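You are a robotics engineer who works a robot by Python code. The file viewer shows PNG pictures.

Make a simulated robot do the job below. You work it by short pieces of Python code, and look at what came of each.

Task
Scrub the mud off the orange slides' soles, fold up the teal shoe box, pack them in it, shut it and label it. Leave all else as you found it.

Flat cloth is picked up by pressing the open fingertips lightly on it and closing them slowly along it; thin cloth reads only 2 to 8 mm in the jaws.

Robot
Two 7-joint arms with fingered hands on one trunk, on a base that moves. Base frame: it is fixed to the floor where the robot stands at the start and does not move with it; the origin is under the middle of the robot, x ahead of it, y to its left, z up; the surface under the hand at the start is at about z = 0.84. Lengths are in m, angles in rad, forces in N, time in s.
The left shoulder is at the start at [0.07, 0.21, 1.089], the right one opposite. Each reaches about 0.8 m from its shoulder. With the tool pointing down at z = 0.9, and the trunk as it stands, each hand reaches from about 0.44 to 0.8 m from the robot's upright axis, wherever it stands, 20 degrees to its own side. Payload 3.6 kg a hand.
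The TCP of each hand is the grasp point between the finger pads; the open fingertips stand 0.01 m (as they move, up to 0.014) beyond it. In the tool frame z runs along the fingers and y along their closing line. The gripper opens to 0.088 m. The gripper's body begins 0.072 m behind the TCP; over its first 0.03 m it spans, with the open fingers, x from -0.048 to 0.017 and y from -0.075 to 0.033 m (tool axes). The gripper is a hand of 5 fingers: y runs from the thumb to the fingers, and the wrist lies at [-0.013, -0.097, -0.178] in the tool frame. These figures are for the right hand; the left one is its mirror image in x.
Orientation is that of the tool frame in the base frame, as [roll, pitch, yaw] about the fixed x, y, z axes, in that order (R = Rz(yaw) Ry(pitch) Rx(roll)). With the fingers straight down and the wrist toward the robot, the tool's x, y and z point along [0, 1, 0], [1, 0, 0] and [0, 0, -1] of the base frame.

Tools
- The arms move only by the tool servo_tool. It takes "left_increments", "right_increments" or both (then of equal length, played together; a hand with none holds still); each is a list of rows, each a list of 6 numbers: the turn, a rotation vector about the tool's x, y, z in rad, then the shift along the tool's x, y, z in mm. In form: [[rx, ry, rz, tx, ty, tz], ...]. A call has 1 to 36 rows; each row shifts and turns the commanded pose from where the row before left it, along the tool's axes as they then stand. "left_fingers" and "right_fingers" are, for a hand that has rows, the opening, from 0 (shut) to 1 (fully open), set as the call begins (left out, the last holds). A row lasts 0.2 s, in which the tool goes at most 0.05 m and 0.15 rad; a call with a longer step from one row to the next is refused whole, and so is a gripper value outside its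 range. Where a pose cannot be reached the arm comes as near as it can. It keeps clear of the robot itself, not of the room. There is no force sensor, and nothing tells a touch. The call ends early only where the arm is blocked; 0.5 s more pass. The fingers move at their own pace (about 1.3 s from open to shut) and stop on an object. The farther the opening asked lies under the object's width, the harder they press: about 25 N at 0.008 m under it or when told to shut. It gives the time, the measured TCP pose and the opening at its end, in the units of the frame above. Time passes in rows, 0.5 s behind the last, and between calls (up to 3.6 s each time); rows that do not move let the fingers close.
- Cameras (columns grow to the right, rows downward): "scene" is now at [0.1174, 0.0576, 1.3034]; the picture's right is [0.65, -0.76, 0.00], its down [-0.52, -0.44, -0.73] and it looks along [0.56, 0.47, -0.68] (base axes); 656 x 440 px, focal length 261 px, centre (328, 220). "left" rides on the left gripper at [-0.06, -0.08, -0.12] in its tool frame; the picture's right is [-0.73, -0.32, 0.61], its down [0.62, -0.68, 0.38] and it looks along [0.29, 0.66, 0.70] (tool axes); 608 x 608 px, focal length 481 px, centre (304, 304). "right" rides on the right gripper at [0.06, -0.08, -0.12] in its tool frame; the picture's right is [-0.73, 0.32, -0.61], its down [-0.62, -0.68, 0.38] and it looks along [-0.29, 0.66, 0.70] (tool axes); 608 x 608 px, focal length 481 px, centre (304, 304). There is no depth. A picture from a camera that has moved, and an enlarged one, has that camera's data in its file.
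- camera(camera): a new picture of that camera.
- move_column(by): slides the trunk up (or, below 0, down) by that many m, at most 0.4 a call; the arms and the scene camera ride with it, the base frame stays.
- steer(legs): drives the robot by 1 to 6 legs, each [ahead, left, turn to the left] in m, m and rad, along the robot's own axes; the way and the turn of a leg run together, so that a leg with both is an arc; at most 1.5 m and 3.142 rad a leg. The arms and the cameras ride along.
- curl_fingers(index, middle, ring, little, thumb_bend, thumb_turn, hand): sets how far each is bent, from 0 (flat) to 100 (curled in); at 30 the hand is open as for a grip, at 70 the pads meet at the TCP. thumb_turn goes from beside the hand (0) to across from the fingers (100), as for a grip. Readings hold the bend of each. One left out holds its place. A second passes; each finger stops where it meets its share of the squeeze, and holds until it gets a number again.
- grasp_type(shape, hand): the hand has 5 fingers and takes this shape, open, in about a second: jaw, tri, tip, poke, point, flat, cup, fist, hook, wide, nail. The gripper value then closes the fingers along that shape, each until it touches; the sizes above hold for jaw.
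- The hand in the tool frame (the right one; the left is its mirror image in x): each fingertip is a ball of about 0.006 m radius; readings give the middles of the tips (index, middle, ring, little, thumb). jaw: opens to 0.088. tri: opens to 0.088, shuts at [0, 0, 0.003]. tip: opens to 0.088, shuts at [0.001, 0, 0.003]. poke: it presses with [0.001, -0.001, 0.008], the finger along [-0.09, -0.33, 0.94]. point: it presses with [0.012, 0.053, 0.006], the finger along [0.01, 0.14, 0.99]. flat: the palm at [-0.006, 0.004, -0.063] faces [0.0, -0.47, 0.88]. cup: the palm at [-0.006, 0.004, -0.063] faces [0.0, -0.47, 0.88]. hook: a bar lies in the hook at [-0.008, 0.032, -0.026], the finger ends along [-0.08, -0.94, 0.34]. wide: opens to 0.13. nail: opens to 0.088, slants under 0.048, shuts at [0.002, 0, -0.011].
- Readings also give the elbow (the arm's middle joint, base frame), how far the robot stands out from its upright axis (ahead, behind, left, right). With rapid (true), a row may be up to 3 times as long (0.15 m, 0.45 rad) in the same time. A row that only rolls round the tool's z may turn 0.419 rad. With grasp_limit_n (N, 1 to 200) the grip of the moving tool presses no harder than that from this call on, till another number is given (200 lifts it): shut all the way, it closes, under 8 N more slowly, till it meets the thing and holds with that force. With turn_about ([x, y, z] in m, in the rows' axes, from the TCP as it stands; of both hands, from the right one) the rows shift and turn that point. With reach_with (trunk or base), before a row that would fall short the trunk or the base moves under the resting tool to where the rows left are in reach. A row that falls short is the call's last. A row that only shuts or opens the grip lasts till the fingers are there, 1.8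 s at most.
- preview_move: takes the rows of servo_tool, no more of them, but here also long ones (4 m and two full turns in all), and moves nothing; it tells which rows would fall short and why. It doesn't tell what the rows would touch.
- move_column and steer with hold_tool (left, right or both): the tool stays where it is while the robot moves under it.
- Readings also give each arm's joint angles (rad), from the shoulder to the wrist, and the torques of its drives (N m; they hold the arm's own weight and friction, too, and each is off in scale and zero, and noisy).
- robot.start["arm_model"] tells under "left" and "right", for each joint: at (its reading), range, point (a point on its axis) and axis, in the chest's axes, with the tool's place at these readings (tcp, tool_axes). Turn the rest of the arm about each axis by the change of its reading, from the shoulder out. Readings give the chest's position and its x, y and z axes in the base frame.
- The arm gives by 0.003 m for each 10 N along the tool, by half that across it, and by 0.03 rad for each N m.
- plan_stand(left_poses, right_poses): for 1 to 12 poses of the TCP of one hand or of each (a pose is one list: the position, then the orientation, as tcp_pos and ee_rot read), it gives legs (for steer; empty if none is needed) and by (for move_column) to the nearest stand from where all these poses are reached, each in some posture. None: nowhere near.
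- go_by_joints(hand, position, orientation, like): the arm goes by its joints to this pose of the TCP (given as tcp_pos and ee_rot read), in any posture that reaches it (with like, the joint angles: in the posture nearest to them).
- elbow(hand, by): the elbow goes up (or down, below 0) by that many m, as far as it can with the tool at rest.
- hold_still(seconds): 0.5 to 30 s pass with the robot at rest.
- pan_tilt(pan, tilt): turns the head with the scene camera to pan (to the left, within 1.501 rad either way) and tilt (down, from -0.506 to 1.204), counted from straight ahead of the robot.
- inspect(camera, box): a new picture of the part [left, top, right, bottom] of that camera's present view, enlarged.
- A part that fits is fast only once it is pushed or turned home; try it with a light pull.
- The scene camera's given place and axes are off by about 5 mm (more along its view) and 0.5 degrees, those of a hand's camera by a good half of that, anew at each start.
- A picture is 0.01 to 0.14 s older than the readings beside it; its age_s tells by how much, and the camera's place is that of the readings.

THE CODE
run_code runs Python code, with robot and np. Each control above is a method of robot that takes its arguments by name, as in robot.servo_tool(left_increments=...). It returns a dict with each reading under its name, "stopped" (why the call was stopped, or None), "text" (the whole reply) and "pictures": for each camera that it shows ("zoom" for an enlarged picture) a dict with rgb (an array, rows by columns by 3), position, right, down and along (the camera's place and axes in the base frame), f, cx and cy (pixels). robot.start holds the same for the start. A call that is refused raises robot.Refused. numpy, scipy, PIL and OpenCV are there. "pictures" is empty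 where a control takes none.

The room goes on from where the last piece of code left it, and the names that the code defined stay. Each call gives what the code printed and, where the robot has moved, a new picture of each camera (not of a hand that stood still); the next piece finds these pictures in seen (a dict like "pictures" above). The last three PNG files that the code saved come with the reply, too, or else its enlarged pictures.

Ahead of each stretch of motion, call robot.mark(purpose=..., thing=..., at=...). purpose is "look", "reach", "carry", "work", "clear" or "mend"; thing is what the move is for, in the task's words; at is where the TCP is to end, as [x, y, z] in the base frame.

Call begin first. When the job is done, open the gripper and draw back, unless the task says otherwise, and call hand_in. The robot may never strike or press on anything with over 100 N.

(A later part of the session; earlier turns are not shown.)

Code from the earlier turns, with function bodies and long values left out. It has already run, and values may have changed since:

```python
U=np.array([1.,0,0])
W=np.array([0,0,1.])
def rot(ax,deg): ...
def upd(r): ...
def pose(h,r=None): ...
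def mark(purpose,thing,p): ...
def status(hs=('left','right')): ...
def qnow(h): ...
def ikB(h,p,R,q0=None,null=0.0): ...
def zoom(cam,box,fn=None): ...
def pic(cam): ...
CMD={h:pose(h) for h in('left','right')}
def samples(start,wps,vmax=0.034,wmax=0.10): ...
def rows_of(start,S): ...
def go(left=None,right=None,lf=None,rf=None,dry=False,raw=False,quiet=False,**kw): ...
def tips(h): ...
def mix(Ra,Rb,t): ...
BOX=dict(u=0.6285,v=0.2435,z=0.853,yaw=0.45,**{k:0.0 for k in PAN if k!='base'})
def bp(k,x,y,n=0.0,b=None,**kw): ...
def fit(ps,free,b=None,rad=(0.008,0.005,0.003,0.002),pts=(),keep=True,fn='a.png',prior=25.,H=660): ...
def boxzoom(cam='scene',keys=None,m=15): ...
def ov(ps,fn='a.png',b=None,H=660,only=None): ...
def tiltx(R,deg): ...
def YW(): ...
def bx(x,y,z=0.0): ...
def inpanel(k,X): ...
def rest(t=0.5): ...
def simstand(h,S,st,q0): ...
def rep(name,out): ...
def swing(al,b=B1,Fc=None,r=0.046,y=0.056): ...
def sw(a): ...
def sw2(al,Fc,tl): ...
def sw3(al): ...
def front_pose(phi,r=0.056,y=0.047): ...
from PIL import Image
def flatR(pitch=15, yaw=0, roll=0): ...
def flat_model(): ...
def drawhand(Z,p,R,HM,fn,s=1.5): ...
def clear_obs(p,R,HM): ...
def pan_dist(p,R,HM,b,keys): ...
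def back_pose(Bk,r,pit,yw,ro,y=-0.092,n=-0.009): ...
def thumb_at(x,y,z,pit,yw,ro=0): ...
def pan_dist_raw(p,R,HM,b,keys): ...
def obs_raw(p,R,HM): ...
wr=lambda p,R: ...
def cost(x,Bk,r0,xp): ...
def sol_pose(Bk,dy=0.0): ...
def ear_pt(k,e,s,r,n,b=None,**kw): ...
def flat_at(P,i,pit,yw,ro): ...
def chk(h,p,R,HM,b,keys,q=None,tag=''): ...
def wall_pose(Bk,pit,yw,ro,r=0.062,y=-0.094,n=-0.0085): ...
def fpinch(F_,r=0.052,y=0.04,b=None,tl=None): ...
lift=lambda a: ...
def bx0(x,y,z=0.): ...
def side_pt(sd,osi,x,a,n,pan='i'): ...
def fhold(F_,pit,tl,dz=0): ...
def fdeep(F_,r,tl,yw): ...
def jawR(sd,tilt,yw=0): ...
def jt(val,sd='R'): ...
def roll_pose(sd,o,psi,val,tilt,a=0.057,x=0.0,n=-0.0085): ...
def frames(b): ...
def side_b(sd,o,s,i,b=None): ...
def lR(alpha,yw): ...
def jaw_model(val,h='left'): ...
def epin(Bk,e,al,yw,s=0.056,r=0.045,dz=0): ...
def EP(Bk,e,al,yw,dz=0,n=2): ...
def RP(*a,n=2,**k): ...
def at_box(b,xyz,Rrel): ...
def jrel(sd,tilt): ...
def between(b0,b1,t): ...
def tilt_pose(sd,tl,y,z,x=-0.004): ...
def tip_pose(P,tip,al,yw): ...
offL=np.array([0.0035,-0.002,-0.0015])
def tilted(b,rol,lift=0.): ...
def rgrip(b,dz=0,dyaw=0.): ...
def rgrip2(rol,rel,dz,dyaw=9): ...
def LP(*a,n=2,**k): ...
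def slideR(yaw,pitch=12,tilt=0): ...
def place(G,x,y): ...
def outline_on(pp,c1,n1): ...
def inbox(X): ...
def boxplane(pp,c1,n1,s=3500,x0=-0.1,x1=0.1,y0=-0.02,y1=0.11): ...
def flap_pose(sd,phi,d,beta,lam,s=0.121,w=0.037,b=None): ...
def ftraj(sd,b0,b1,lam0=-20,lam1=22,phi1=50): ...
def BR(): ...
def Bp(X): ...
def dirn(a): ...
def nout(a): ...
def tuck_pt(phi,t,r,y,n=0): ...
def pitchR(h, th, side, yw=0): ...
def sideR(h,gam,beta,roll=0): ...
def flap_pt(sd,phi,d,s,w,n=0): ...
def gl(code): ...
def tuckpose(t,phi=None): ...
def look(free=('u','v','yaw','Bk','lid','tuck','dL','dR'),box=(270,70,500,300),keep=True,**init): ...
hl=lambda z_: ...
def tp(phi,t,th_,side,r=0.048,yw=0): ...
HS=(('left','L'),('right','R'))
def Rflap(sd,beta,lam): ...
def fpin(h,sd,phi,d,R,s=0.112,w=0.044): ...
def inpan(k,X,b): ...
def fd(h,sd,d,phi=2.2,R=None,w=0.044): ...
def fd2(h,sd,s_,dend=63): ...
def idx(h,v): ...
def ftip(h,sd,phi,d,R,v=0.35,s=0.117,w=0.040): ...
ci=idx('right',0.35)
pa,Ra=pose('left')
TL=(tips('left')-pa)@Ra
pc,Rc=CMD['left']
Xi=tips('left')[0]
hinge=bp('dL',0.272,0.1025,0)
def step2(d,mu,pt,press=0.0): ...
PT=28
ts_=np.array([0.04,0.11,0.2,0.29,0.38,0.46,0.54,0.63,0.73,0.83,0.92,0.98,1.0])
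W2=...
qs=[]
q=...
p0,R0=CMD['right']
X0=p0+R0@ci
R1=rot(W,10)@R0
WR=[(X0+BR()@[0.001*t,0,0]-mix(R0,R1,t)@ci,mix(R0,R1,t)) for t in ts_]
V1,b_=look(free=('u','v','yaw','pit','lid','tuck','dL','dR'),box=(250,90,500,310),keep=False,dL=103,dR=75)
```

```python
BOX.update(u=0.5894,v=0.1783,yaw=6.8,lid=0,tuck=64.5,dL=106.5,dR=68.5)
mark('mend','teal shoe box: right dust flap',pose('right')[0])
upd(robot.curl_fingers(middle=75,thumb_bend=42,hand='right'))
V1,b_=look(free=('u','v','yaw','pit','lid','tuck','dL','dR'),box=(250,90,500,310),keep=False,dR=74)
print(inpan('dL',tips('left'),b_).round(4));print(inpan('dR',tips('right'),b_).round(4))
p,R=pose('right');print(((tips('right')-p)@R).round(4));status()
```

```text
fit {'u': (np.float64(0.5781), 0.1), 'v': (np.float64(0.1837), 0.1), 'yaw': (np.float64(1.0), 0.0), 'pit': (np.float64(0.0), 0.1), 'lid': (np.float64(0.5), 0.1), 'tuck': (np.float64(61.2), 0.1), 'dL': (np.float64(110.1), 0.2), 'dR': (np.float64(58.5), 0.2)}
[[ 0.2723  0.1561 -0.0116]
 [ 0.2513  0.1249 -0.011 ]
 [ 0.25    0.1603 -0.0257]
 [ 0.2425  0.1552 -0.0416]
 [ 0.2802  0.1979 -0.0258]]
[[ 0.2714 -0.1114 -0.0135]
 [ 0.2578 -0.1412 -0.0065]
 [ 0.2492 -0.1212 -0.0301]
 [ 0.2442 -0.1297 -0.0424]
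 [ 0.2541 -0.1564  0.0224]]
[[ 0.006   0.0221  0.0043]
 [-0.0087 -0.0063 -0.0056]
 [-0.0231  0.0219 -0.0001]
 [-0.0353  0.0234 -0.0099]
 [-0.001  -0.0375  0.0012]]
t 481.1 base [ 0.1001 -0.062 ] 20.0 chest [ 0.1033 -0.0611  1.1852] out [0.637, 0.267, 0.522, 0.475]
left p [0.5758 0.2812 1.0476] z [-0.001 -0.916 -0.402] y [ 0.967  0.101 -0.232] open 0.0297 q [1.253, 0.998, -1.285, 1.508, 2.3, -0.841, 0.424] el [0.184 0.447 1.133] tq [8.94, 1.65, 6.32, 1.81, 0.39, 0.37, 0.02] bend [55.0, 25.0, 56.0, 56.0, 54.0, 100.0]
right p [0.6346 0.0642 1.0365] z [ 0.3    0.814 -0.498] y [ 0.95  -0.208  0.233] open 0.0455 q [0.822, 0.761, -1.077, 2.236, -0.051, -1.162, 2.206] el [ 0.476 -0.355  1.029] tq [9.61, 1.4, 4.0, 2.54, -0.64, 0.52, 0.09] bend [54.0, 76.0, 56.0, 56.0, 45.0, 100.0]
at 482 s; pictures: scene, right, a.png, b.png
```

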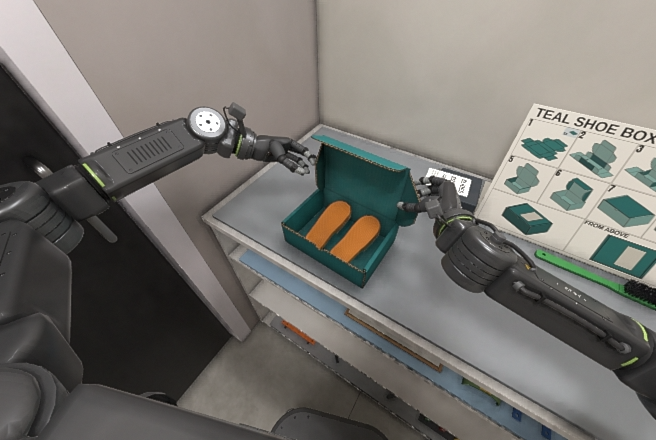

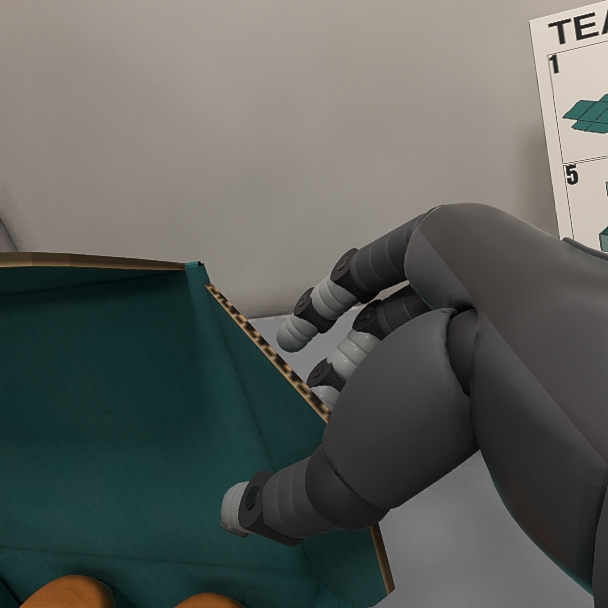

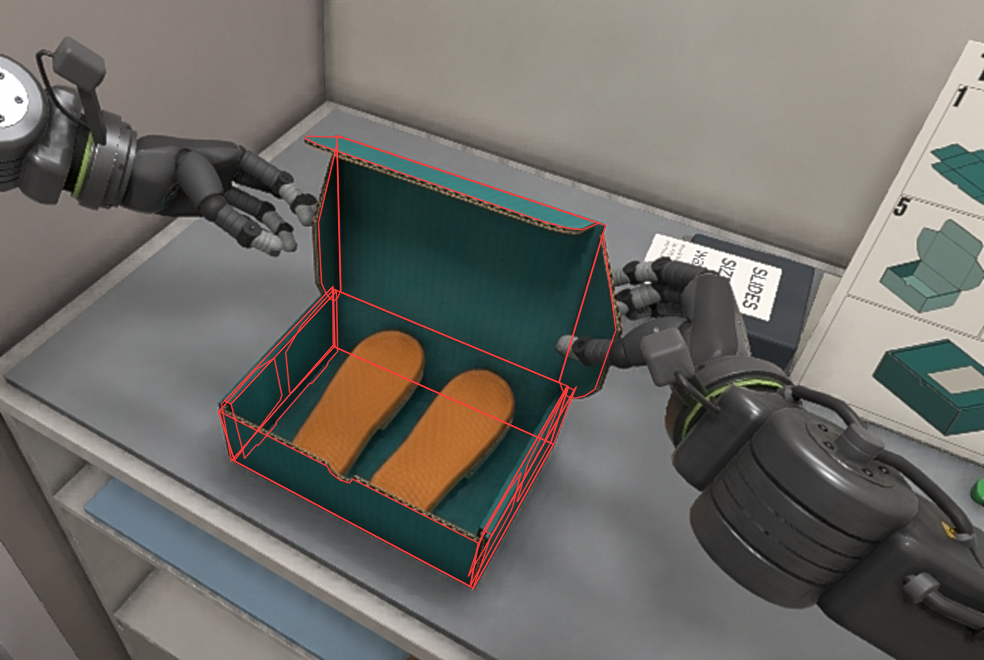

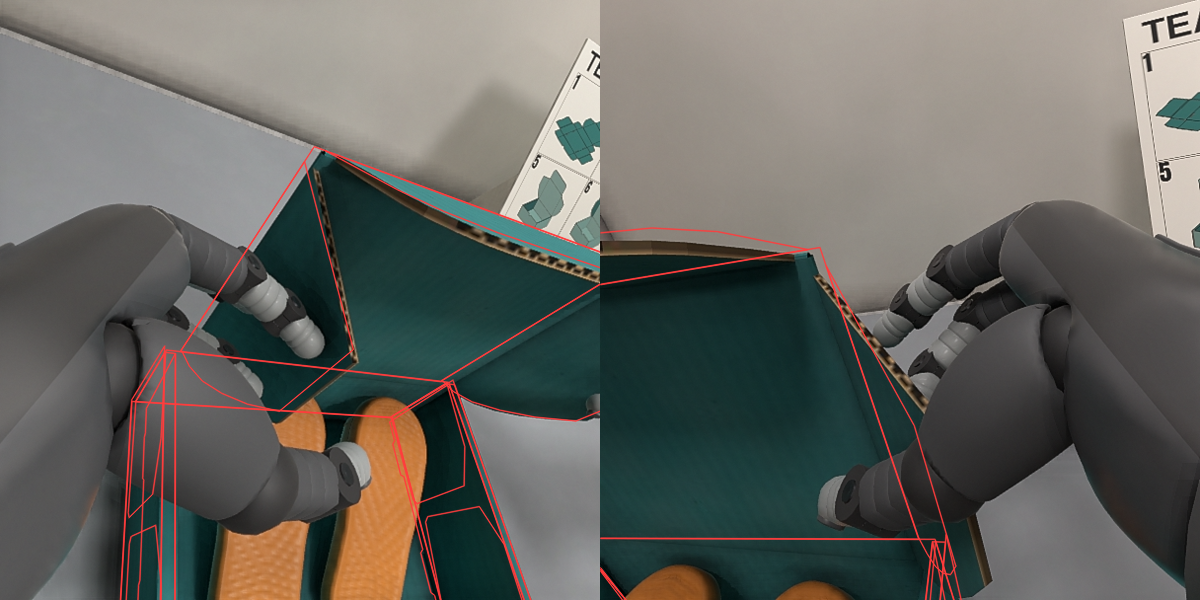

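```python
BOX.update(u=0.5781,v=0.1837,yaw=1.0,lid=0.3,tuck=62.5,dL=110,dR=58.5)
B0=dict(BOX);S0={}
for h,sd in HS:
    p,R=pose(h);TT=(tips(h)-p)@R;S0[h]=(p,R,TT,inpan('d'+sd,tips(h)[1],B0),CMD[h][0]-p,CMD[h][1])
p,R=pose('right');M=jaw_model(0.71,'right')[29+2:];print(len(jaw_model(0.71,'right')))
M=jaw_model(0.71,'right');Xs=inpan('dR',p+M[:,:3]@R.T,B0)
for i in range(29,38): print(i,M[i].round(3),Xs[i].round(4),pan_dist(p,R,M[i:i+1],B0,['dR']))
def both(b,rl,rr,pl=0,pr=0):
    o={}
    for (h,sd),r_,pp in zip(HS,(rl,rr),(pl,pr)):
        p,R,TT,L,off,Rc=S0[h];Rk,t=frames(b)['d'+sd];Rn=r_@Rc;o[h]=(Rk@(L+[0,0,pp])+t-(r_@R)@TT[1]+off,Rn)
    return o
def state(t): 
    return dict(B0,u=0.5781+0.008*t,v=0.1837-0.010*t,yaw=1+17*t,dR=58.5+38.5*t,dL=110-11*t)
qq={h:qnow(h) for h in CMD}
for t in (0.33,0.66,1):
    b=state(t);o=both(b,rot(W,4*t),rot(W,-11*t))
    for h,sd in HS:
        qq[h],e,J=ikB(h,*o[h],qq[h]);TT=S0[h][2];Rr=o[h][1]@S0[h][5].T@S0[h][1]
        print(t,h,round(e,4),qq[h].round(2),J[3].round(2),(o[h][0]-CMD[h][0]).round(3),inpan('d'+sd,o[h][0]-S0[h][4]+TT[[0,1,4]]@Rr.T,b).round(4).tolist())
```

```text
38
29 [ 0.    -0.038  0.002  0.007] [ 0.2544 -0.1559  0.0234] {'dR': (0.015, 0)}
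30 [ 0.001 -0.039 -0.013  0.008] [ 0.2621 -0.1672  0.0171] {'dR': (0.008, 0)}
31 [ 0.001 -0.037 -0.027  0.009] [ 0.2704 -0.1755  0.0082] {'dR': (0.001, 0)}
32 [ 0.002 -0.034 -0.042  0.013] [ 0.2789 -0.1831 -0.0013] {'dR': (0.001, 0)}
33 [ 0.002 -0.031 -0.057  0.016] [ 0.2875 -0.1912 -0.011 ] {'dR': (0.01, 0)}
34 [ 0.003 -0.028 -0.072  0.014] [ 0.2961 -0.1993 -0.0208] {'dR': (0.026, 0)}
35 [-0.013 -0.052 -0.112  0.028] [ 0.2975 -0.2469 -0.0334] {'dR': (0.059, 0)}
36 [-0.013 -0.097 -0.178  0.042] [ 0.3207 -0.3232 -0.0374] {'dR': (0.122, 0)}
37 [ 0.064 -0.088 -0.128  0.018] [ 0.362  -0.2652  0.0213] {'dR': (0.111, 0)}
0.33 left 0.0001 [ 1.25  1.01 -1.29  1.52  2.3  -0.82  0.44] [0.18 0.45 1.13] [-0.008  0.002  0.   ] [[0.2722, 0.1564, -0.012], [0.2513, 0.1251, -0.011], [0.28, 0.198, -0.0266]]
0.33 right 0.0 [ 0.84  0.69 -1.08  2.19 -0.08 -1.25  2.21] [ 0.48 -0.33  1.02] [ 0.01   0.008 -0.   ] [[0.2713, -0.1113, -0.0115], [0.2578, -0.1415, -0.0064], [0.2539, -0.1584, 0.0215]]
0.66 left 0.0 [ 1.24  1.05 -1.3   1.58  2.29 -0.78  0.47] [0.17 0.45 1.14] [-0.016  0.002  0.   ] [[0.2722, 0.1564, -0.0124], [0.2513, 0.1251, -0.011], [0.28, 0.1978, -0.0275]]
0.66 right 0.0 [ 0.85  0.62 -1.09  2.14 -0.12 -1.32  2.22] [ 0.49 -0.31  1.02] [ 0.019  0.018 -0.   ] [[0.2713, -0.111, -0.0096], [0.2578, -0.1415, -0.0064], [0.2538, -0.16, 0.0204]]
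1 left 0.0 [ 1.24  1.09 -1.3   1.64  2.27 -0.74  0.5 ] [0.16 0.46 1.14] [-0.025  0.001  0.   ] [[0.2722, 0.1563, -0.0128], [0.2513, 0.1251, -0.011], [0.28, 0.1976, -0.0284]]
1 right 0.0 [ 0.87  0.54 -1.1   2.08 -0.16 -1.39  2.22] [ 0.49 -0.29  1.02] [ 0.028  0.029 -0.   ] [[0.2713, -0.1109, -0.0077], [0.2578, -0.1415, -0.0064], [0.2538, -0.1616, 0.0192]]
at 482 s; pictures: none, as the robot has not moved
```

```python
def state(t): return dict(B0,u=0.5781+0.008*t,v=0.1837-0.010*t,yaw=1+19*t,dR=58.5+38.5*t,dL=110-10*t)
def seg(ts):
    O=[both(state(t),rot(W,6*t),rot(W,-8*t),0.001*min(1,t*4),0.001*min(1,t*4)) for t in ts]
    return dict(left=[o['left'] for o in O],right=[o['right'] for o in O])
sg_=seg([0.05,0.15,0.27,0.39,0.48,0.52])
mark('work','teal shoe box: fold the right dust flap in',sg_['right'][-1][0])
go(**sg_,raw=True)
s_=state(0.52)
V1,b_=look(free=('u','v','yaw','pit','lid','tuck','dL','dR'),box=(250,90,500,310),keep=False,**{k:s_[k] for k in('u','v','yaw','dL','dR')})
print({k:round(s_[k],4) for k in('u','v','yaw','dL','dR')})
print(inpan('dL',tips('left'),b_).round(4));print(inpan('dR',tips('right'),b_).round(4))
```

```text
left t 484.1 at [0.5611 0.282  1.0468] dev mm [-5.8  1.8  1.7] deg [-0.1 -0.3 -0.1] open 0.0302 q [1.26, 1.073, -1.321, 1.614, 2.29, -0.756, 0.478] el [0.16 0.45 1.14] tq [7.89, 3.04, 6.38, 1.12, 0.35, 0.29, -0.09]
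right t 484.1 at [0.6499 0.0811 1.0368] dev mm [ 0.1  2.  -0.6] deg [ 0.6 -0.1  0.3] open 0.0454 q [0.836, 0.66, -1.079, 2.157, -0.096, -1.237, 2.21] el [ 0.49 -0.32  1.02] tq [10.24, 0.45, 4.27, 2.94, -0.58, 0.32, 0.05]
fit {'u': (np.float64(0.585), 0.3), 'v': (np.float64(0.172), 0.1), 'yaw': (np.float64(7.9), 0.1), 'pit': (np.float64(3.5), 0.1), 'lid': (np.float64(10.0), 0.2), 'tuck': (np.float64(52.7), 0.4), 'dL': (np.float64(93.3), 0.3), 'dR': (np.float64(77.8), 0.6)}
{'u': 0.5823, 'v': 0.1785, 'yaw': 10.88, 'dL': 104.8, 'dR': 78.52}
[[ 0.2783  0.1562 -0.0087]
 [ 0.2541  0.128  -0.015 ]
 [ 0.2568  0.1656 -0.0216]
 [ 0.2492  0.165  -0.0382]
 [ 0.2908  0.1989 -0.0133]]
[[ 0.272  -0.0977 -0.0001]
 [ 0.263  -0.1248  0.0001]
 [ 0.2503 -0.1073 -0.0174]
 [ 0.2457 -0.1145 -0.0306]
 [ 0.2594 -0.1487  0.0293]]
at 484 s; pictures: scene, right, left, a.png, b.png
```

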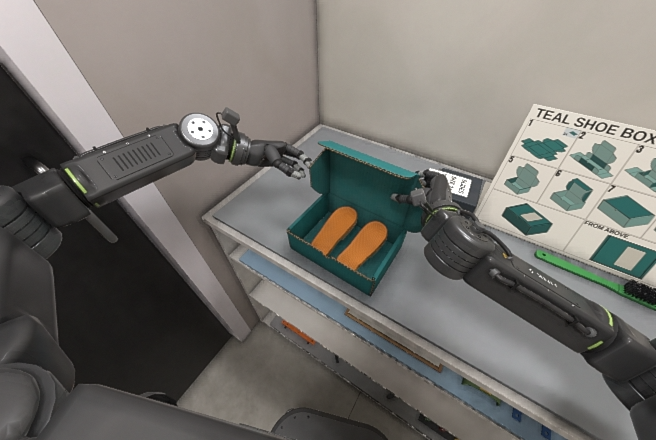

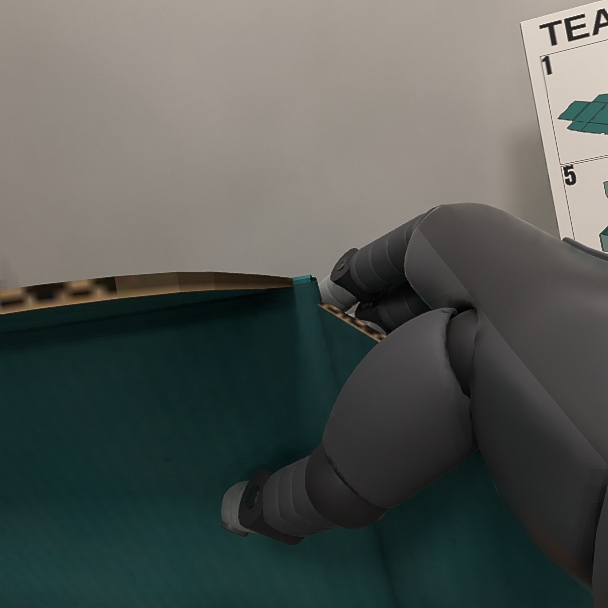

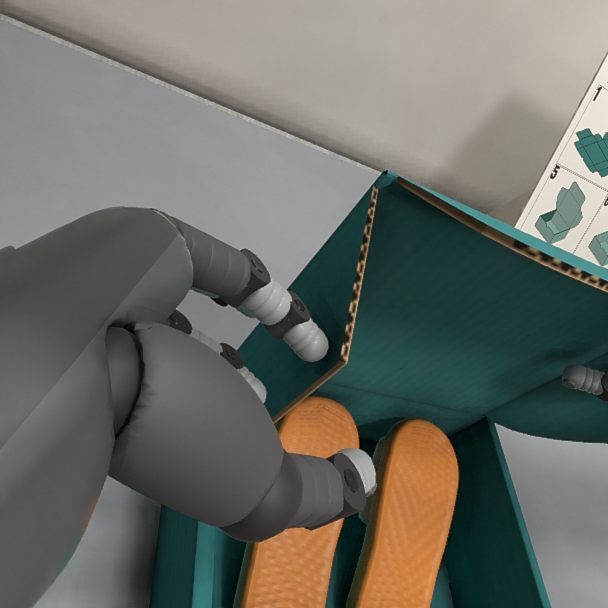

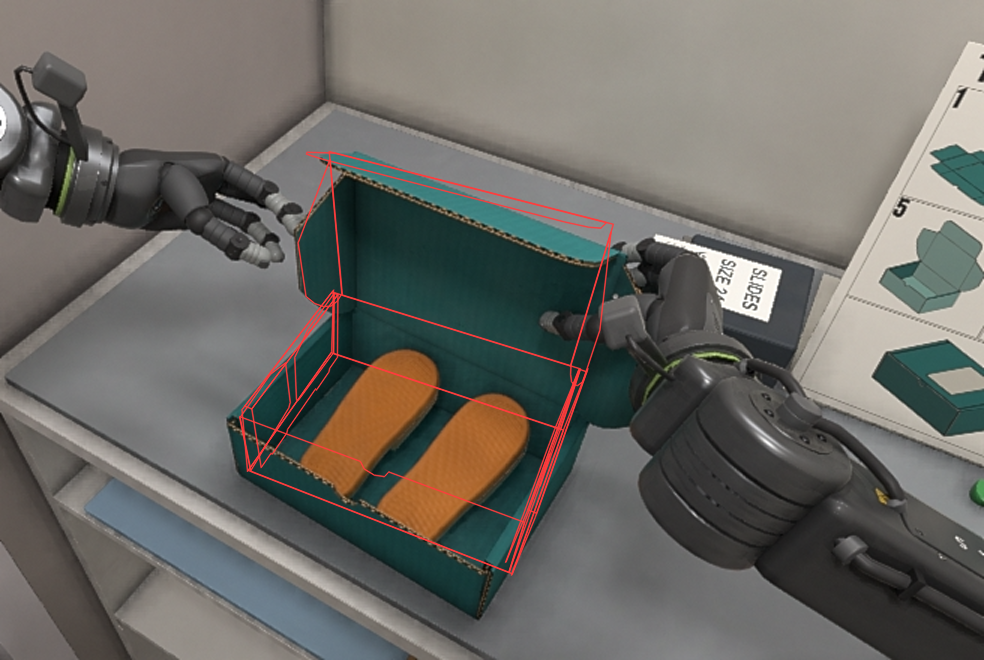

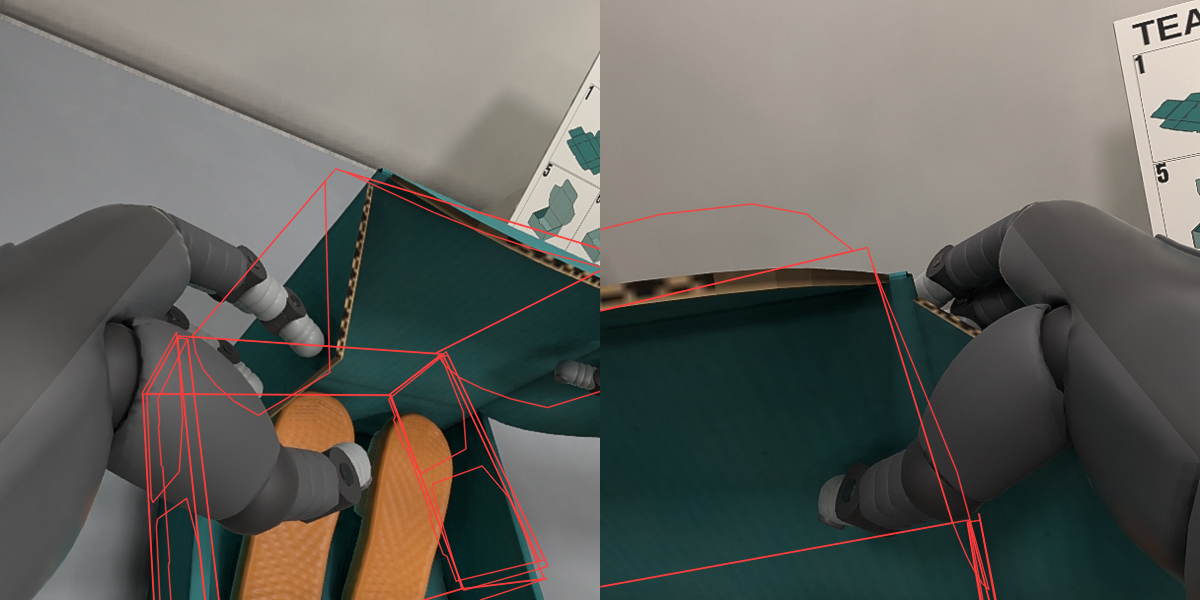

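```python
V1=(zoom('scene',[250,90,500,310]),pic('left'),pic('right'))
pts=[(V1[0],np.array([479,617.])/1.5,'base',(-0.0793,-0.113)),(V1[0],np.array([231,421.])/1.5,'F',(-0.1538,0.1105)),(V1[0],np.array([488,571.])/1.5,'F',(-0.1538,-0.1105))]
b_=fit(V1,['u','v','yaw','lid','tuck','dL','dR'],b=dict(BOX,u=0.567,v=0.160,yaw=1.5,lid=1,tuck=62,dL=68,dR=28,pit=0),pts=pts,keep=False)
print(inpan('dL',tips('left'),b_).round(4));print(inpan('dR',tips('right'),b_).round(4))
```

```text
fit {'u': (np.float64(0.5637), 0.1), 'v': (np.float64(0.165), 0.1), 'yaw': (np.float64(-2.2), 0.0), 'lid': (np.float64(0.7), 0.0), 'tuck': (np.float64(61.6), 0.1), 'dL': (np.float64(61.1), 0.4), 'dR': (np.float64(39.1), 0.5)}
[[ 0.2719  0.162   0.0167]
 [ 0.2507  0.1437 -0.0085]
 [ 0.2496  0.176   0.0121]
 [ 0.242   0.1862 -0.0011]
 [ 0.28    0.1976  0.0428]]
[[ 0.2709 -0.0624 -0.0125]
 [ 0.2592 -0.0853  0.    ]
 [ 0.2486 -0.0774 -0.0244]
 [ 0.2436 -0.0897 -0.033 ]
 [ 0.2527 -0.0919  0.0368]]
at 484 s; pictures: a.png, b.png
```

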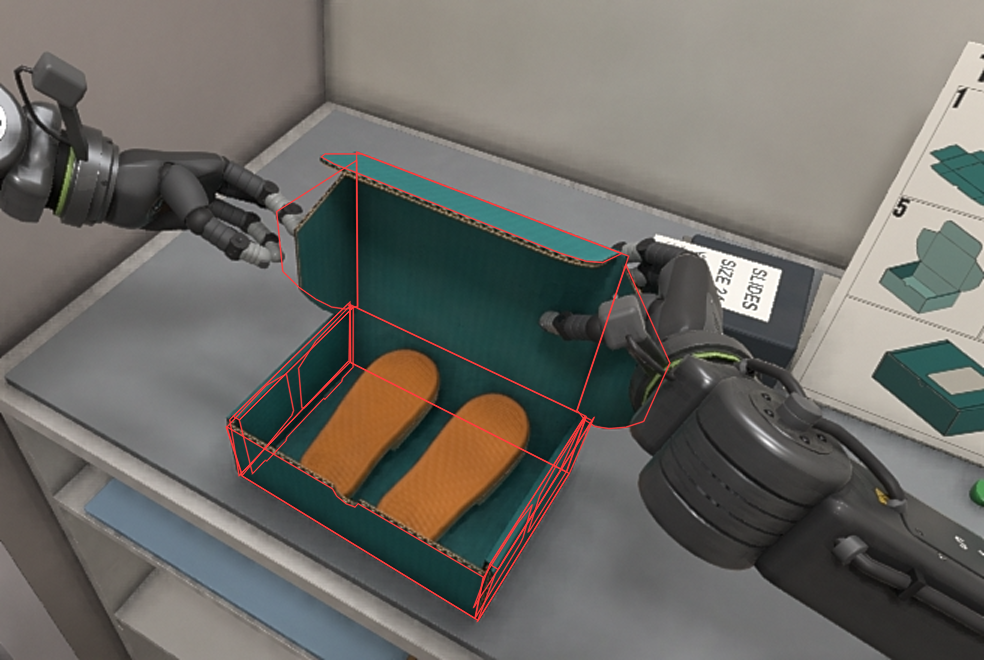

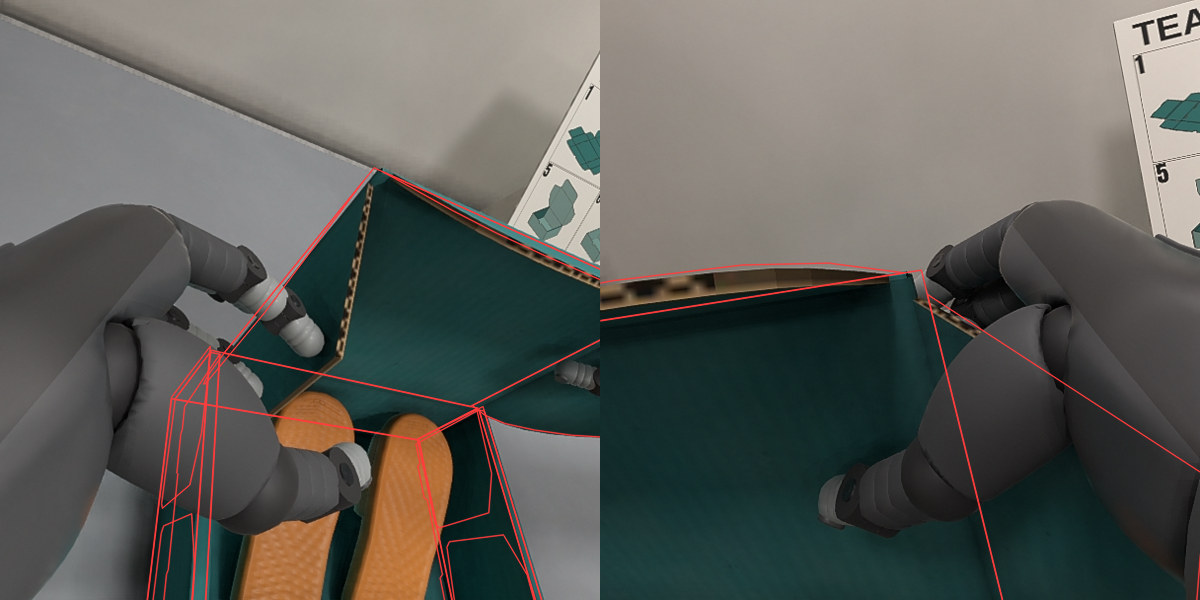

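```python
b_=fit(V1,['u','v','yaw','Bk','lid','tuck','dL','dR'],b=dict(b_,dL=84),keep=False)
print(inpan('dL',tips('left'),b_).round(4));print(inpan('dR',tips('right'),b_).round(4));print(inpan('lid',tips('right'),b_).round(4))
p,R=pose('right');M=jaw_model(0.71,'right');Mf=jaw_model(0.35,'right')
for nm,MM in (('fingers',Mf[:20]),('palm',Mf[20:29]),('thumb',M[29:35])): print(nm,pan_dist(p,R,MM,b_,['dR','lid','tuck']))
Image.fromarray(zoom('scene',[385,160,460,250])['rgb']).save('c.png')
status()
```

```text
fit {'u': (np.float64(0.5637), 0.1), 'v': (np.float64(0.1649), 0.1), 'yaw': (np.float64(-2.3), 0.0), 'Bk': (np.float64(93.8), 0.2), 'lid': (np.float64(-4.3), 0.3), 'tuck': (np.float64(67.1), 0.2), 'dL': (np.float64(86.0), 0.2), 'dR': (np.float64(34.1), 0.7)}
[[ 0.2703  0.1628 -0.0101]
 [ 0.25    0.135  -0.0253]
 [ 0.2477  0.173  -0.0202]
 [ 0.24    0.1764 -0.0365]
 [ 0.2771  0.2062 -0.0013]]
[[ 0.2721 -0.0628 -0.0166]
 [ 0.2597 -0.0843 -0.0025]
 [ 0.2498 -0.0784 -0.0278]
 [ 0.2447 -0.0912 -0.0353]
 [ 0.2522 -0.0877  0.0345]]
[[ 0.2721 -0.0789 -0.036 ]
 [ 0.2597 -0.0889 -0.0122]
 [ 0.2498 -0.0981 -0.0365]
 [ 0.2447 -0.113  -0.0356]
 [ 0.2522 -0.0709  0.0203]]
fingers {'dR': (0.013, 4), 'lid': (0.015, 4), 'tuck': (0.021, 4)}
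palm {'dR': (-0.011, 4), 'lid': (0.016, 6), 'tuck': (0.021, 6)}
thumb {'dR': (0.001, 5), 'lid': (0.012, 0), 'tuck': (0.022, 4)}
t 484.1 base [ 0.1001 -0.0619] 20.0 chest [ 0.1034 -0.0608  1.1861] out [0.623, 0.267, 0.536, 0.45]
left p [0.5611 0.282  1.0468] z [ 0.044 -0.916 -0.398] y [ 0.961  0.147 -0.233] open 0.0302 q [1.26, 1.073, -1.321, 1.614, 2.29, -0.756, 0.478] el [0.161 0.455 1.14 ] tq [7.89, 3.04, 6.38, 1.12, 0.35, 0.29, -0.09] bend [55.0, 25.0, 56.0, 56.0, 54.0, 100.0]
right p [0.6499 0.0811 1.0368] z [ 0.359  0.793 -0.492] y [ 0.932 -0.279  0.231] open 0.0454 q [0.836, 0.66, -1.079, 2.157, -0.096, -1.237, 2.21] el [ 0.487 -0.324  1.024] tq [10.24, 0.45, 4.27, 2.94, -0.58, 0.32, 0.05] bend [54.0, 75.0, 56.0, 56.0, 45.0, 100.0]
at 484 s; pictures: a.png, b.png, c.png
```

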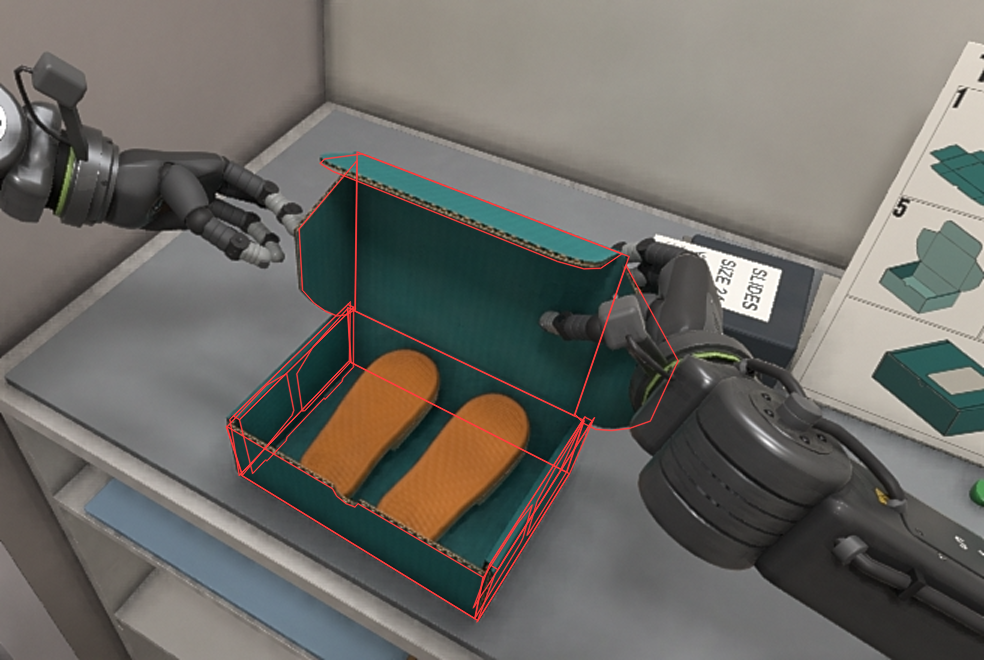

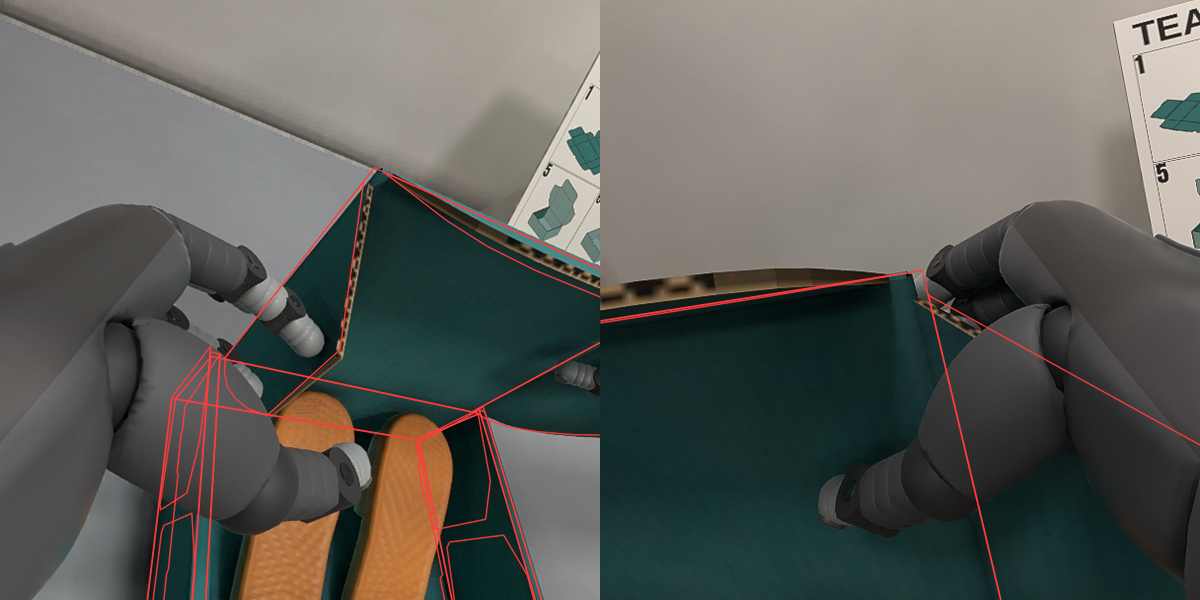

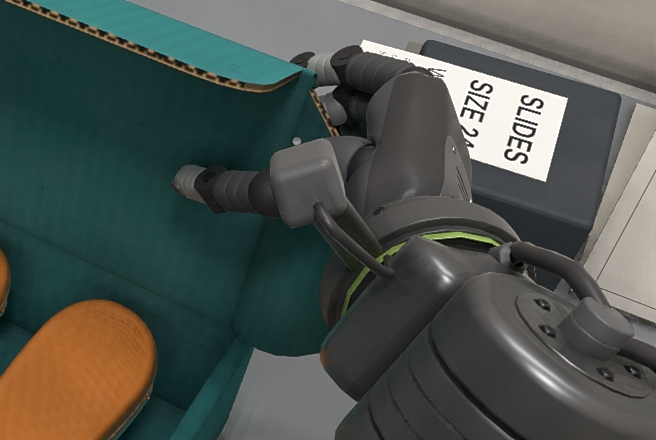

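```python
BOX.update(u=0.5637,v=0.165,yaw=-2.3,Bk=90.5,lid=0,tuck=62,dL=86,dR=35,pit=0);HG=np.array([0.078,0,0.0745])
bt=dict(BOX,dL=68,dR=33)
RLh=jawR('L',-8);XH=-0.05
hl=lambda z_: Bp([XH,0.1085,z_])+offL
p0,R0=CMD['left']
wl=[(p0+BR()@[-0.012,0.03,0.0],mix(R0,RLh,0.06),3),(Bp([-0.035,0.145,0.17]),mix(R0,RLh,0.45),6),(hl(0.125)+BR()@[0,0.008,0],mix(R0,RLh,0.92),7),(hl(0.098),RLh,2)]
p0,R0=CMD['right'];RR=R0
def rtip(d,R,v=0.5,s=0.075,w=0.048,n=0.0068,phi=0.5): return Bp(flap_pt('R',phi,d,s,w,n))-R@idx('right',v)+np.array([-0.0015,-0.001,0.001])
pe=rtip(33,RR,n=0.022)
wr=[(p0+BR()@[-0.008,-0.03,-0.003],None,5),(p0+BR()@[-0.026,-0.062,-0.015],None,6),(pe,None,7)]
print(inbox(p0),inbox(pe))
for h,w,v in (('left',wl,0.35),('right',wr,0.5)):
    S=samples(CMD[h],w);q=qnow(h);A_=np.array(rows_of(CMD[h],S));print(h,len(S),np.linalg.norm(A_[:,:3],axis=1).max())
    for i,(p,R) in enumerate(S):
        if i%2: q=chk(h,p,R,jaw_model(v,h),bt,['lid','tuck','dL','dR','F','sL','sR'],q,tag=str(i))
        else: q=ikB(h,p,R,q)[0]
    if h=='left':
        for z_ in (0.06,0.025): chk(h,hl(z_),RLh,jaw_model(0.1,h),bt,['lid','tuck','dL','F'],q,tag=str(z_))
```

```text
[ 0.0894 -0.0824  0.1849] [ 0.0416 -0.1542  0.1414]
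left 18 0.16767722856083858
1 0.0 [ 1.24  1.05 -1.28  1.5   2.34 -0.87  0.33] el [0.17 0.45 1.14] {} {'dL': (0.003, 0)}
3 0.0 [ 1.24  1.03 -1.25  1.43  2.37 -0.98  0.16] el [0.18 0.45 1.14] {} {'dL': (0.012, 0)}
5 0.0 [ 1.24  0.96 -1.22  1.33  2.36 -1.15 -0.1 ] el [0.19 0.45 1.13] {} {'dL': (0.011, 1)}
7 0.0 [ 1.27  0.89 -1.21  1.24  2.3  -1.33 -0.38] el [0.22 0.44 1.13] {} {'dL': (0.009, 2)}
9 0.0 [ 1.39  0.85 -1.38  1.2   2.34 -1.39 -0.67] el [0.23 0.43 1.15] {} {'dL': (0.008, 7)}
11 0.0 [ 1.54  0.81 -1.61  1.23  2.38 -1.38 -0.94] el [0.25 0.43 1.18] {} {'dL': (-0.005, 17)}
13 0.0 [ 1.56  0.79 -1.62  1.32  2.26 -1.39 -1.12] el [0.25 0.43 1.18] {} {'dL': (0.003, 19)}
15 0.0 [ 1.56  0.78 -1.64  1.42  2.15 -1.36 -1.25] el [0.25 0.42 1.18] {} {'dL': (0.015, 21)}
17 0.0 [ 1.53  0.77 -1.67  1.48  2.05 -1.3  -1.34] el [0.26 0.42 1.17] {} {'dL': (0.019, 22), 'sL': (0.017, 0)}
0.06 0.0 [ 1.47  0.75 -1.69  1.45  2.02 -1.25 -1.38] el [0.26 0.42 1.16] {} {'dL': (0.019, 22)}
0.025 0.0001 [ 1.41  0.73 -1.7   1.41  2.01 -1.19 -1.42] el [0.26 0.41 1.14] {'mat': 0.014} {}
right 18 1.9614028192191007e-17
1 0.0001 [ 0.83  0.69 -1.08  2.18 -0.09 -1.25  2.21] el [ 0.48 -0.33  1.02] {} {'lid': (0.009, 29), 'dR': (-0.007, 24)}
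3 0.0001 [ 0.81  0.73 -1.07  2.22 -0.09 -1.24  2.22] el [ 0.48 -0.35  1.03] {} {'lid': (0.012, 29), 'dR': (-0.004, 33)}
5 0.0001 [ 0.79  0.78 -1.06  2.26 -0.09 -1.23  2.23] el [ 0.47 -0.36  1.03] {} {'lid': (0.018, 29), 'dR': (-0.006, 33)}
7 0.0001 [ 0.76  0.82 -1.06  2.3  -0.1  -1.22  2.25] el [ 0.47 -0.38  1.03] {} {'dR': (-0.002, 32)}
9 0.0001 [ 0.73  0.86 -1.06  2.33 -0.12 -1.22  2.27] el [ 0.46 -0.39  1.03] {} {'dR': (0.005, 31)}
11 0.0001 [ 0.7   0.88 -1.06  2.35 -0.15 -1.22  2.28] el [ 0.46 -0.39  1.03] {} {'dR': (0.009, 29)}
13 0.0001 [ 0.67  0.89 -1.08  2.37 -0.2  -1.22  2.3 ] el [ 0.45 -0.4   1.03] {} {'dR': (0.014, 29)}
15 0.0001 [ 0.64  0.89 -1.09  2.38 -0.24 -1.21  2.32] el [ 0.44 -0.4   1.02] {} {'dR': (0.016, 0)}
17 0.0 [ 0.62  0.9  -1.1   2.38 -0.27 -1.21  2.33] el [ 0.44 -0.4   1.02] {} {'dR': (0.013, 0)}
at 484 s; pictures: none, as the robot has not moved
```

```python
RLh=jawR('L',-4,5)
p0,R0=CMD['left'];Rm=rot(W,0)@jawR('L',22,45)
wl=[(p0+BR()@[-0.016,0.028,0.0],mix(R0,Rm,0.15),3),(Bp([-0.052,0.14,0.17]),mix(R0,Rm,0.95),7),(hl(0.128)+BR()@[-0.003,0.008,0],mix(Rm,RLh,0.8),6),(hl(0.098),RLh,3)]
p0,R0=CMD['right']
wr=[(p0+BR()@[-0.016,-0.028,-0.003],None,5),(p0+BR()@[-0.032,-0.058,-0.018],None,6),(pe,None,8)]
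for h,w,v in (('left',wl,0.35),('right',wr,0.5)):
    S=samples(CMD[h],w);q=qnow(h);A_=np.array(rows_of(CMD[h],S));print(h,len(S),np.linalg.norm(A_[:,:3],axis=1).max())
    for i,(p,R) in enumerate(S):
        if i%2==0: q=chk(h,p,R,jaw_model(v,h),bt,['lid','tuck','dL','dR','F','sL','sR'],q,tag=str(i))
        else: q=ikB(h,p,R,q)[0]
```

```text
left 19 0.214587739959687
0 0.0 [ 1.25  1.06 -1.31  1.57  2.3  -0.79  0.4 ] el [0.17 0.45 1.14] {} {'dL': (-0.004, 0)}
2 0.0001 [ 1.23  1.08 -1.26  1.54  2.31 -0.86  0.2 ] el [0.16 0.46 1.14] {} {'dL': (0.011, 0)}
4 0.0 [ 1.2   1.12 -1.21  1.61  2.27 -0.83 -0.06] el [0.15 0.46 1.14] {} {'dL': (0.015, 1)}
6 0.0 [ 1.14  1.17 -1.15  1.71  2.22 -0.78 -0.41] el [0.13 0.46 1.14] {} {}
8 0.0 [ 1.1   1.19 -1.11  1.77  2.18 -0.79 -0.74] el [0.12 0.46 1.14] {} {}
10 0.0 [ 1.15  1.12 -1.12  1.71  2.12 -0.96 -0.88] el [0.14 0.46 1.13] {} {}
12 0.0 [ 1.21  1.01 -1.16  1.63  2.05 -1.16 -1.  ] el [0.18 0.45 1.13] {} {'dL': (0.015, 17)}
14 0.0 [ 1.26  0.91 -1.21  1.56  1.99 -1.31 -1.11] el [0.21 0.44 1.13] {} {}
16 0.0 [ 1.28  0.84 -1.25  1.52  1.94 -1.39 -1.19] el [0.23 0.43 1.13] {} {}
18 0.0 [ 1.32  0.79 -1.36  1.48  1.94 -1.39 -1.25] el [0.24 0.42 1.13] {} {'sL': (0.017, 5)}
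right 19 1.9614028192191007e-17
0 0.0 [ 0.84  0.67 -1.08  2.16 -0.09 -1.25  2.2 ] el [ 0.49 -0.33  1.02] {} {'lid': (0.008, 29), 'dR': (-0.009, 24)}
2 0.0001 [ 0.82  0.7  -1.08  2.21 -0.09 -1.26  2.21] el [ 0.48 -0.34  1.02] {} {'lid': (0.015, 29), 'dR': (-0.005, 24)}
4 0.0001 [ 0.79  0.75 -1.07  2.26 -0.1  -1.26  2.22] el [ 0.48 -0.35  1.03] {} {'lid': (0.017, 0), 'dR': (0.002, 33)}
6 0.0001 [ 0.77  0.79 -1.07  2.3  -0.11 -1.26  2.24] el [ 0.47 -0.36  1.03] {} {'lid': (0.019, 0), 'dR': (0.004, 33)}
8 0.0001 [ 0.74  0.82 -1.07  2.33 -0.13 -1.25  2.26] el [ 0.46 -0.38  1.03] {} {'dR': (0.009, 32)}
10 0.0001 [ 0.71  0.85 -1.07  2.35 -0.16 -1.24  2.28] el [ 0.46 -0.39  1.03] {} {'dR': (0.014, 31)}
12 0.0001 [ 0.68  0.87 -1.08  2.36 -0.19 -1.23  2.29] el [ 0.45 -0.39  1.03] {} {'dR': (0.016, 29)}
14 0.0001 [ 0.66  0.88 -1.09  2.37 -0.22 -1.22  2.31] el [ 0.45 -0.4   1.02] {} {'dR': (0.016, 0)}
16 0.0 [ 0.63  0.89 -1.1   2.38 -0.25 -1.22  2.33] el [ 0.44 -0.4   1.02] {} {'dR': (0.014, 0)}
18 0.0 [ 0.62  0.9  -1.1   2.38 -0.27 -1.21  2.33] el [ 0.44 -0.4   1.02] {} {'dR': (0.013, 0)}
at 484 s; pictures: none, as the robot has not moved
```

```python
RLh=jawR('L',-1,6)
p0,R0=CMD['left']
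wl=[(p0+BR()@[-0.016,0.028,0.0],mix(R0,RLh,0.1),3),(Bp([-0.055,0.135,0.165]),mix(R0,RLh,0.5),6),(hl(0.125)+BR()@[-0.004,0.006,0],mix(R0,RLh,0.9),7),(hl(0.098),RLh,3)]
S=samples(CMD['left'],wl);q=qnow('left');A_=np.array(rows_of(CMD['left'],S));print(len(S),np.linalg.norm(A_[:,:3],axis=1).max())
for i,(p,R) in enumerate(S):
    if i%2==0: q=chk('left',p,R,jaw_model(0.35,'left'),bt,['lid','tuck','dL','dR','F','sL','sR'],q,tag=str(i))
    else: q=ikB('left',p,R,q)[0]
```

```text
19 0.15426272221659465
0 0.0 [ 1.25  1.05 -1.3   1.55  2.32 -0.81  0.4 ] el [0.17 0.45 1.14] {} {'dL': (-0.003, 0)}
2 0.0 [ 1.23  1.04 -1.25  1.46  2.37 -0.96  0.18] el [0.17 0.45 1.14] {} {'dL': (0.01, 0)}
4 0.0 [ 1.22  1.02 -1.22  1.42  2.37 -1.08 -0.04] el [0.18 0.45 1.13] {} {'dL': (0.014, 1)}
6 0.0 [ 1.22  0.99 -1.19  1.39  2.34 -1.21 -0.31] el [0.19 0.45 1.13] {} {}
8 0.0 [ 1.23  0.94 -1.19  1.37  2.28 -1.31 -0.53] el [0.2  0.44 1.13] {} {'dL': (0.019, 12)}
10 0.0 [ 1.25  0.89 -1.19  1.36  2.21 -1.38 -0.73] el [0.21 0.44 1.13] {} {'dL': (0.007, 17)}
12 0.0 [ 1.31  0.86 -1.28  1.38  2.18 -1.39 -0.92] el [0.23 0.43 1.14] {} {'dL': (0.009, 18)}
14 0.0 [ 1.34  0.84 -1.34  1.41  2.13 -1.39 -1.07] el [0.23 0.43 1.14] {} {'dL': (0.014, 19)}
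16 0.0 [ 1.34  0.82 -1.36  1.45  2.05 -1.38 -1.19] el [0.24 0.43 1.14] {} {'dL': (0.019, 20)}
18 0.0001 [ 1.32  0.81 -1.37  1.47  2.   -1.36 -1.28] el [0.24 0.43 1.13] {} {'sL': (0.017, 29)}
at 484 s; pictures: none, as the robot has not moved
```

```python
exb=BR()@U
wl=[(p0+BR()@[-0.016,0.028,0.0],mix(R0,RLh,0.1),3),(Bp([-0.055,0.135,0.165]),rot(exb,-9)@mix(R0,RLh,0.5),7),(hl(0.125)+BR()@[-0.004,0.006,0],rot(exb,-6)@mix(R0,RLh,0.9),7),(hl(0.098),RLh,3)]
wr=[(wr[0][0],None,5),(wr[1][0],None,6),(pe,None,9)]
mark('mend','teal shoe box: hold it down and take the right dust flap again',hl(0.098))
go(left=wl,right=wr,lf=0.35,rf=0.5)
V1,b_=look(free=('u','v','yaw','lid','tuck','dL','dR'),box=(250,90,500,310),keep=False,dL=70,dR=33)
print(inpan('base',tips('left'),b_).round(4));print(inpan('dR',tips('right'),b_).round(4))
```

```text
left t 488.6 at [0.5162 0.2752 0.9522] dev mm [-5.4  1.8  3.2] deg [-0.1 -0.2  0.1] open 0.0312 q [1.436, 0.838, -1.546, 1.504, 2.089, -1.274, -1.302] el [0.24 0.43 1.16] tq [9.73, 0.93, 5.73, 0.74, 0.34, 0.23, 0.03]
right t 488.6 at [0.5999 0.011  0.9919] dev mm [ 0.8  1.7 -2. ] deg [ 0.6 -0.1  0.3] open 0.0433 q [0.623, 0.908, -1.115, 2.374, -0.286, -1.192, 2.36] el [ 0.44 -0.4   1.02] tq [7.44, 3.25, 3.66, 3.57, -0.69, 0.23, 0.06]
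fit {'u': (np.float64(0.563), 0.1), 'v': (np.float64(0.1675), 0.1), 'yaw': (np.float64(-2.4), 0.0), 'lid': (np.float64(0.5), 0.1), 'tuck': (np.float64(61.8), 0.2), 'dL': (np.float64(69.9), 0.3), 'dR': (np.float64(37.7), 0.2)}
[[-0.0537  0.0845  0.0964]
 [-0.0384  0.0845  0.097 ]
 [-0.0265  0.0874  0.0981]
 [-0.0129  0.086   0.1103]
 [-0.0535  0.1274  0.0981]]
[[ 0.2273 -0.1483 -0.028 ]
 [ 0.2158 -0.1554 -0.0328]
 [ 0.2064 -0.163  -0.0393]
 [ 0.2001 -0.1754 -0.0473]
 [ 0.2121 -0.1746  0.0213]]
at 489 s; pictures: scene, right, left, a.png, b.png
```

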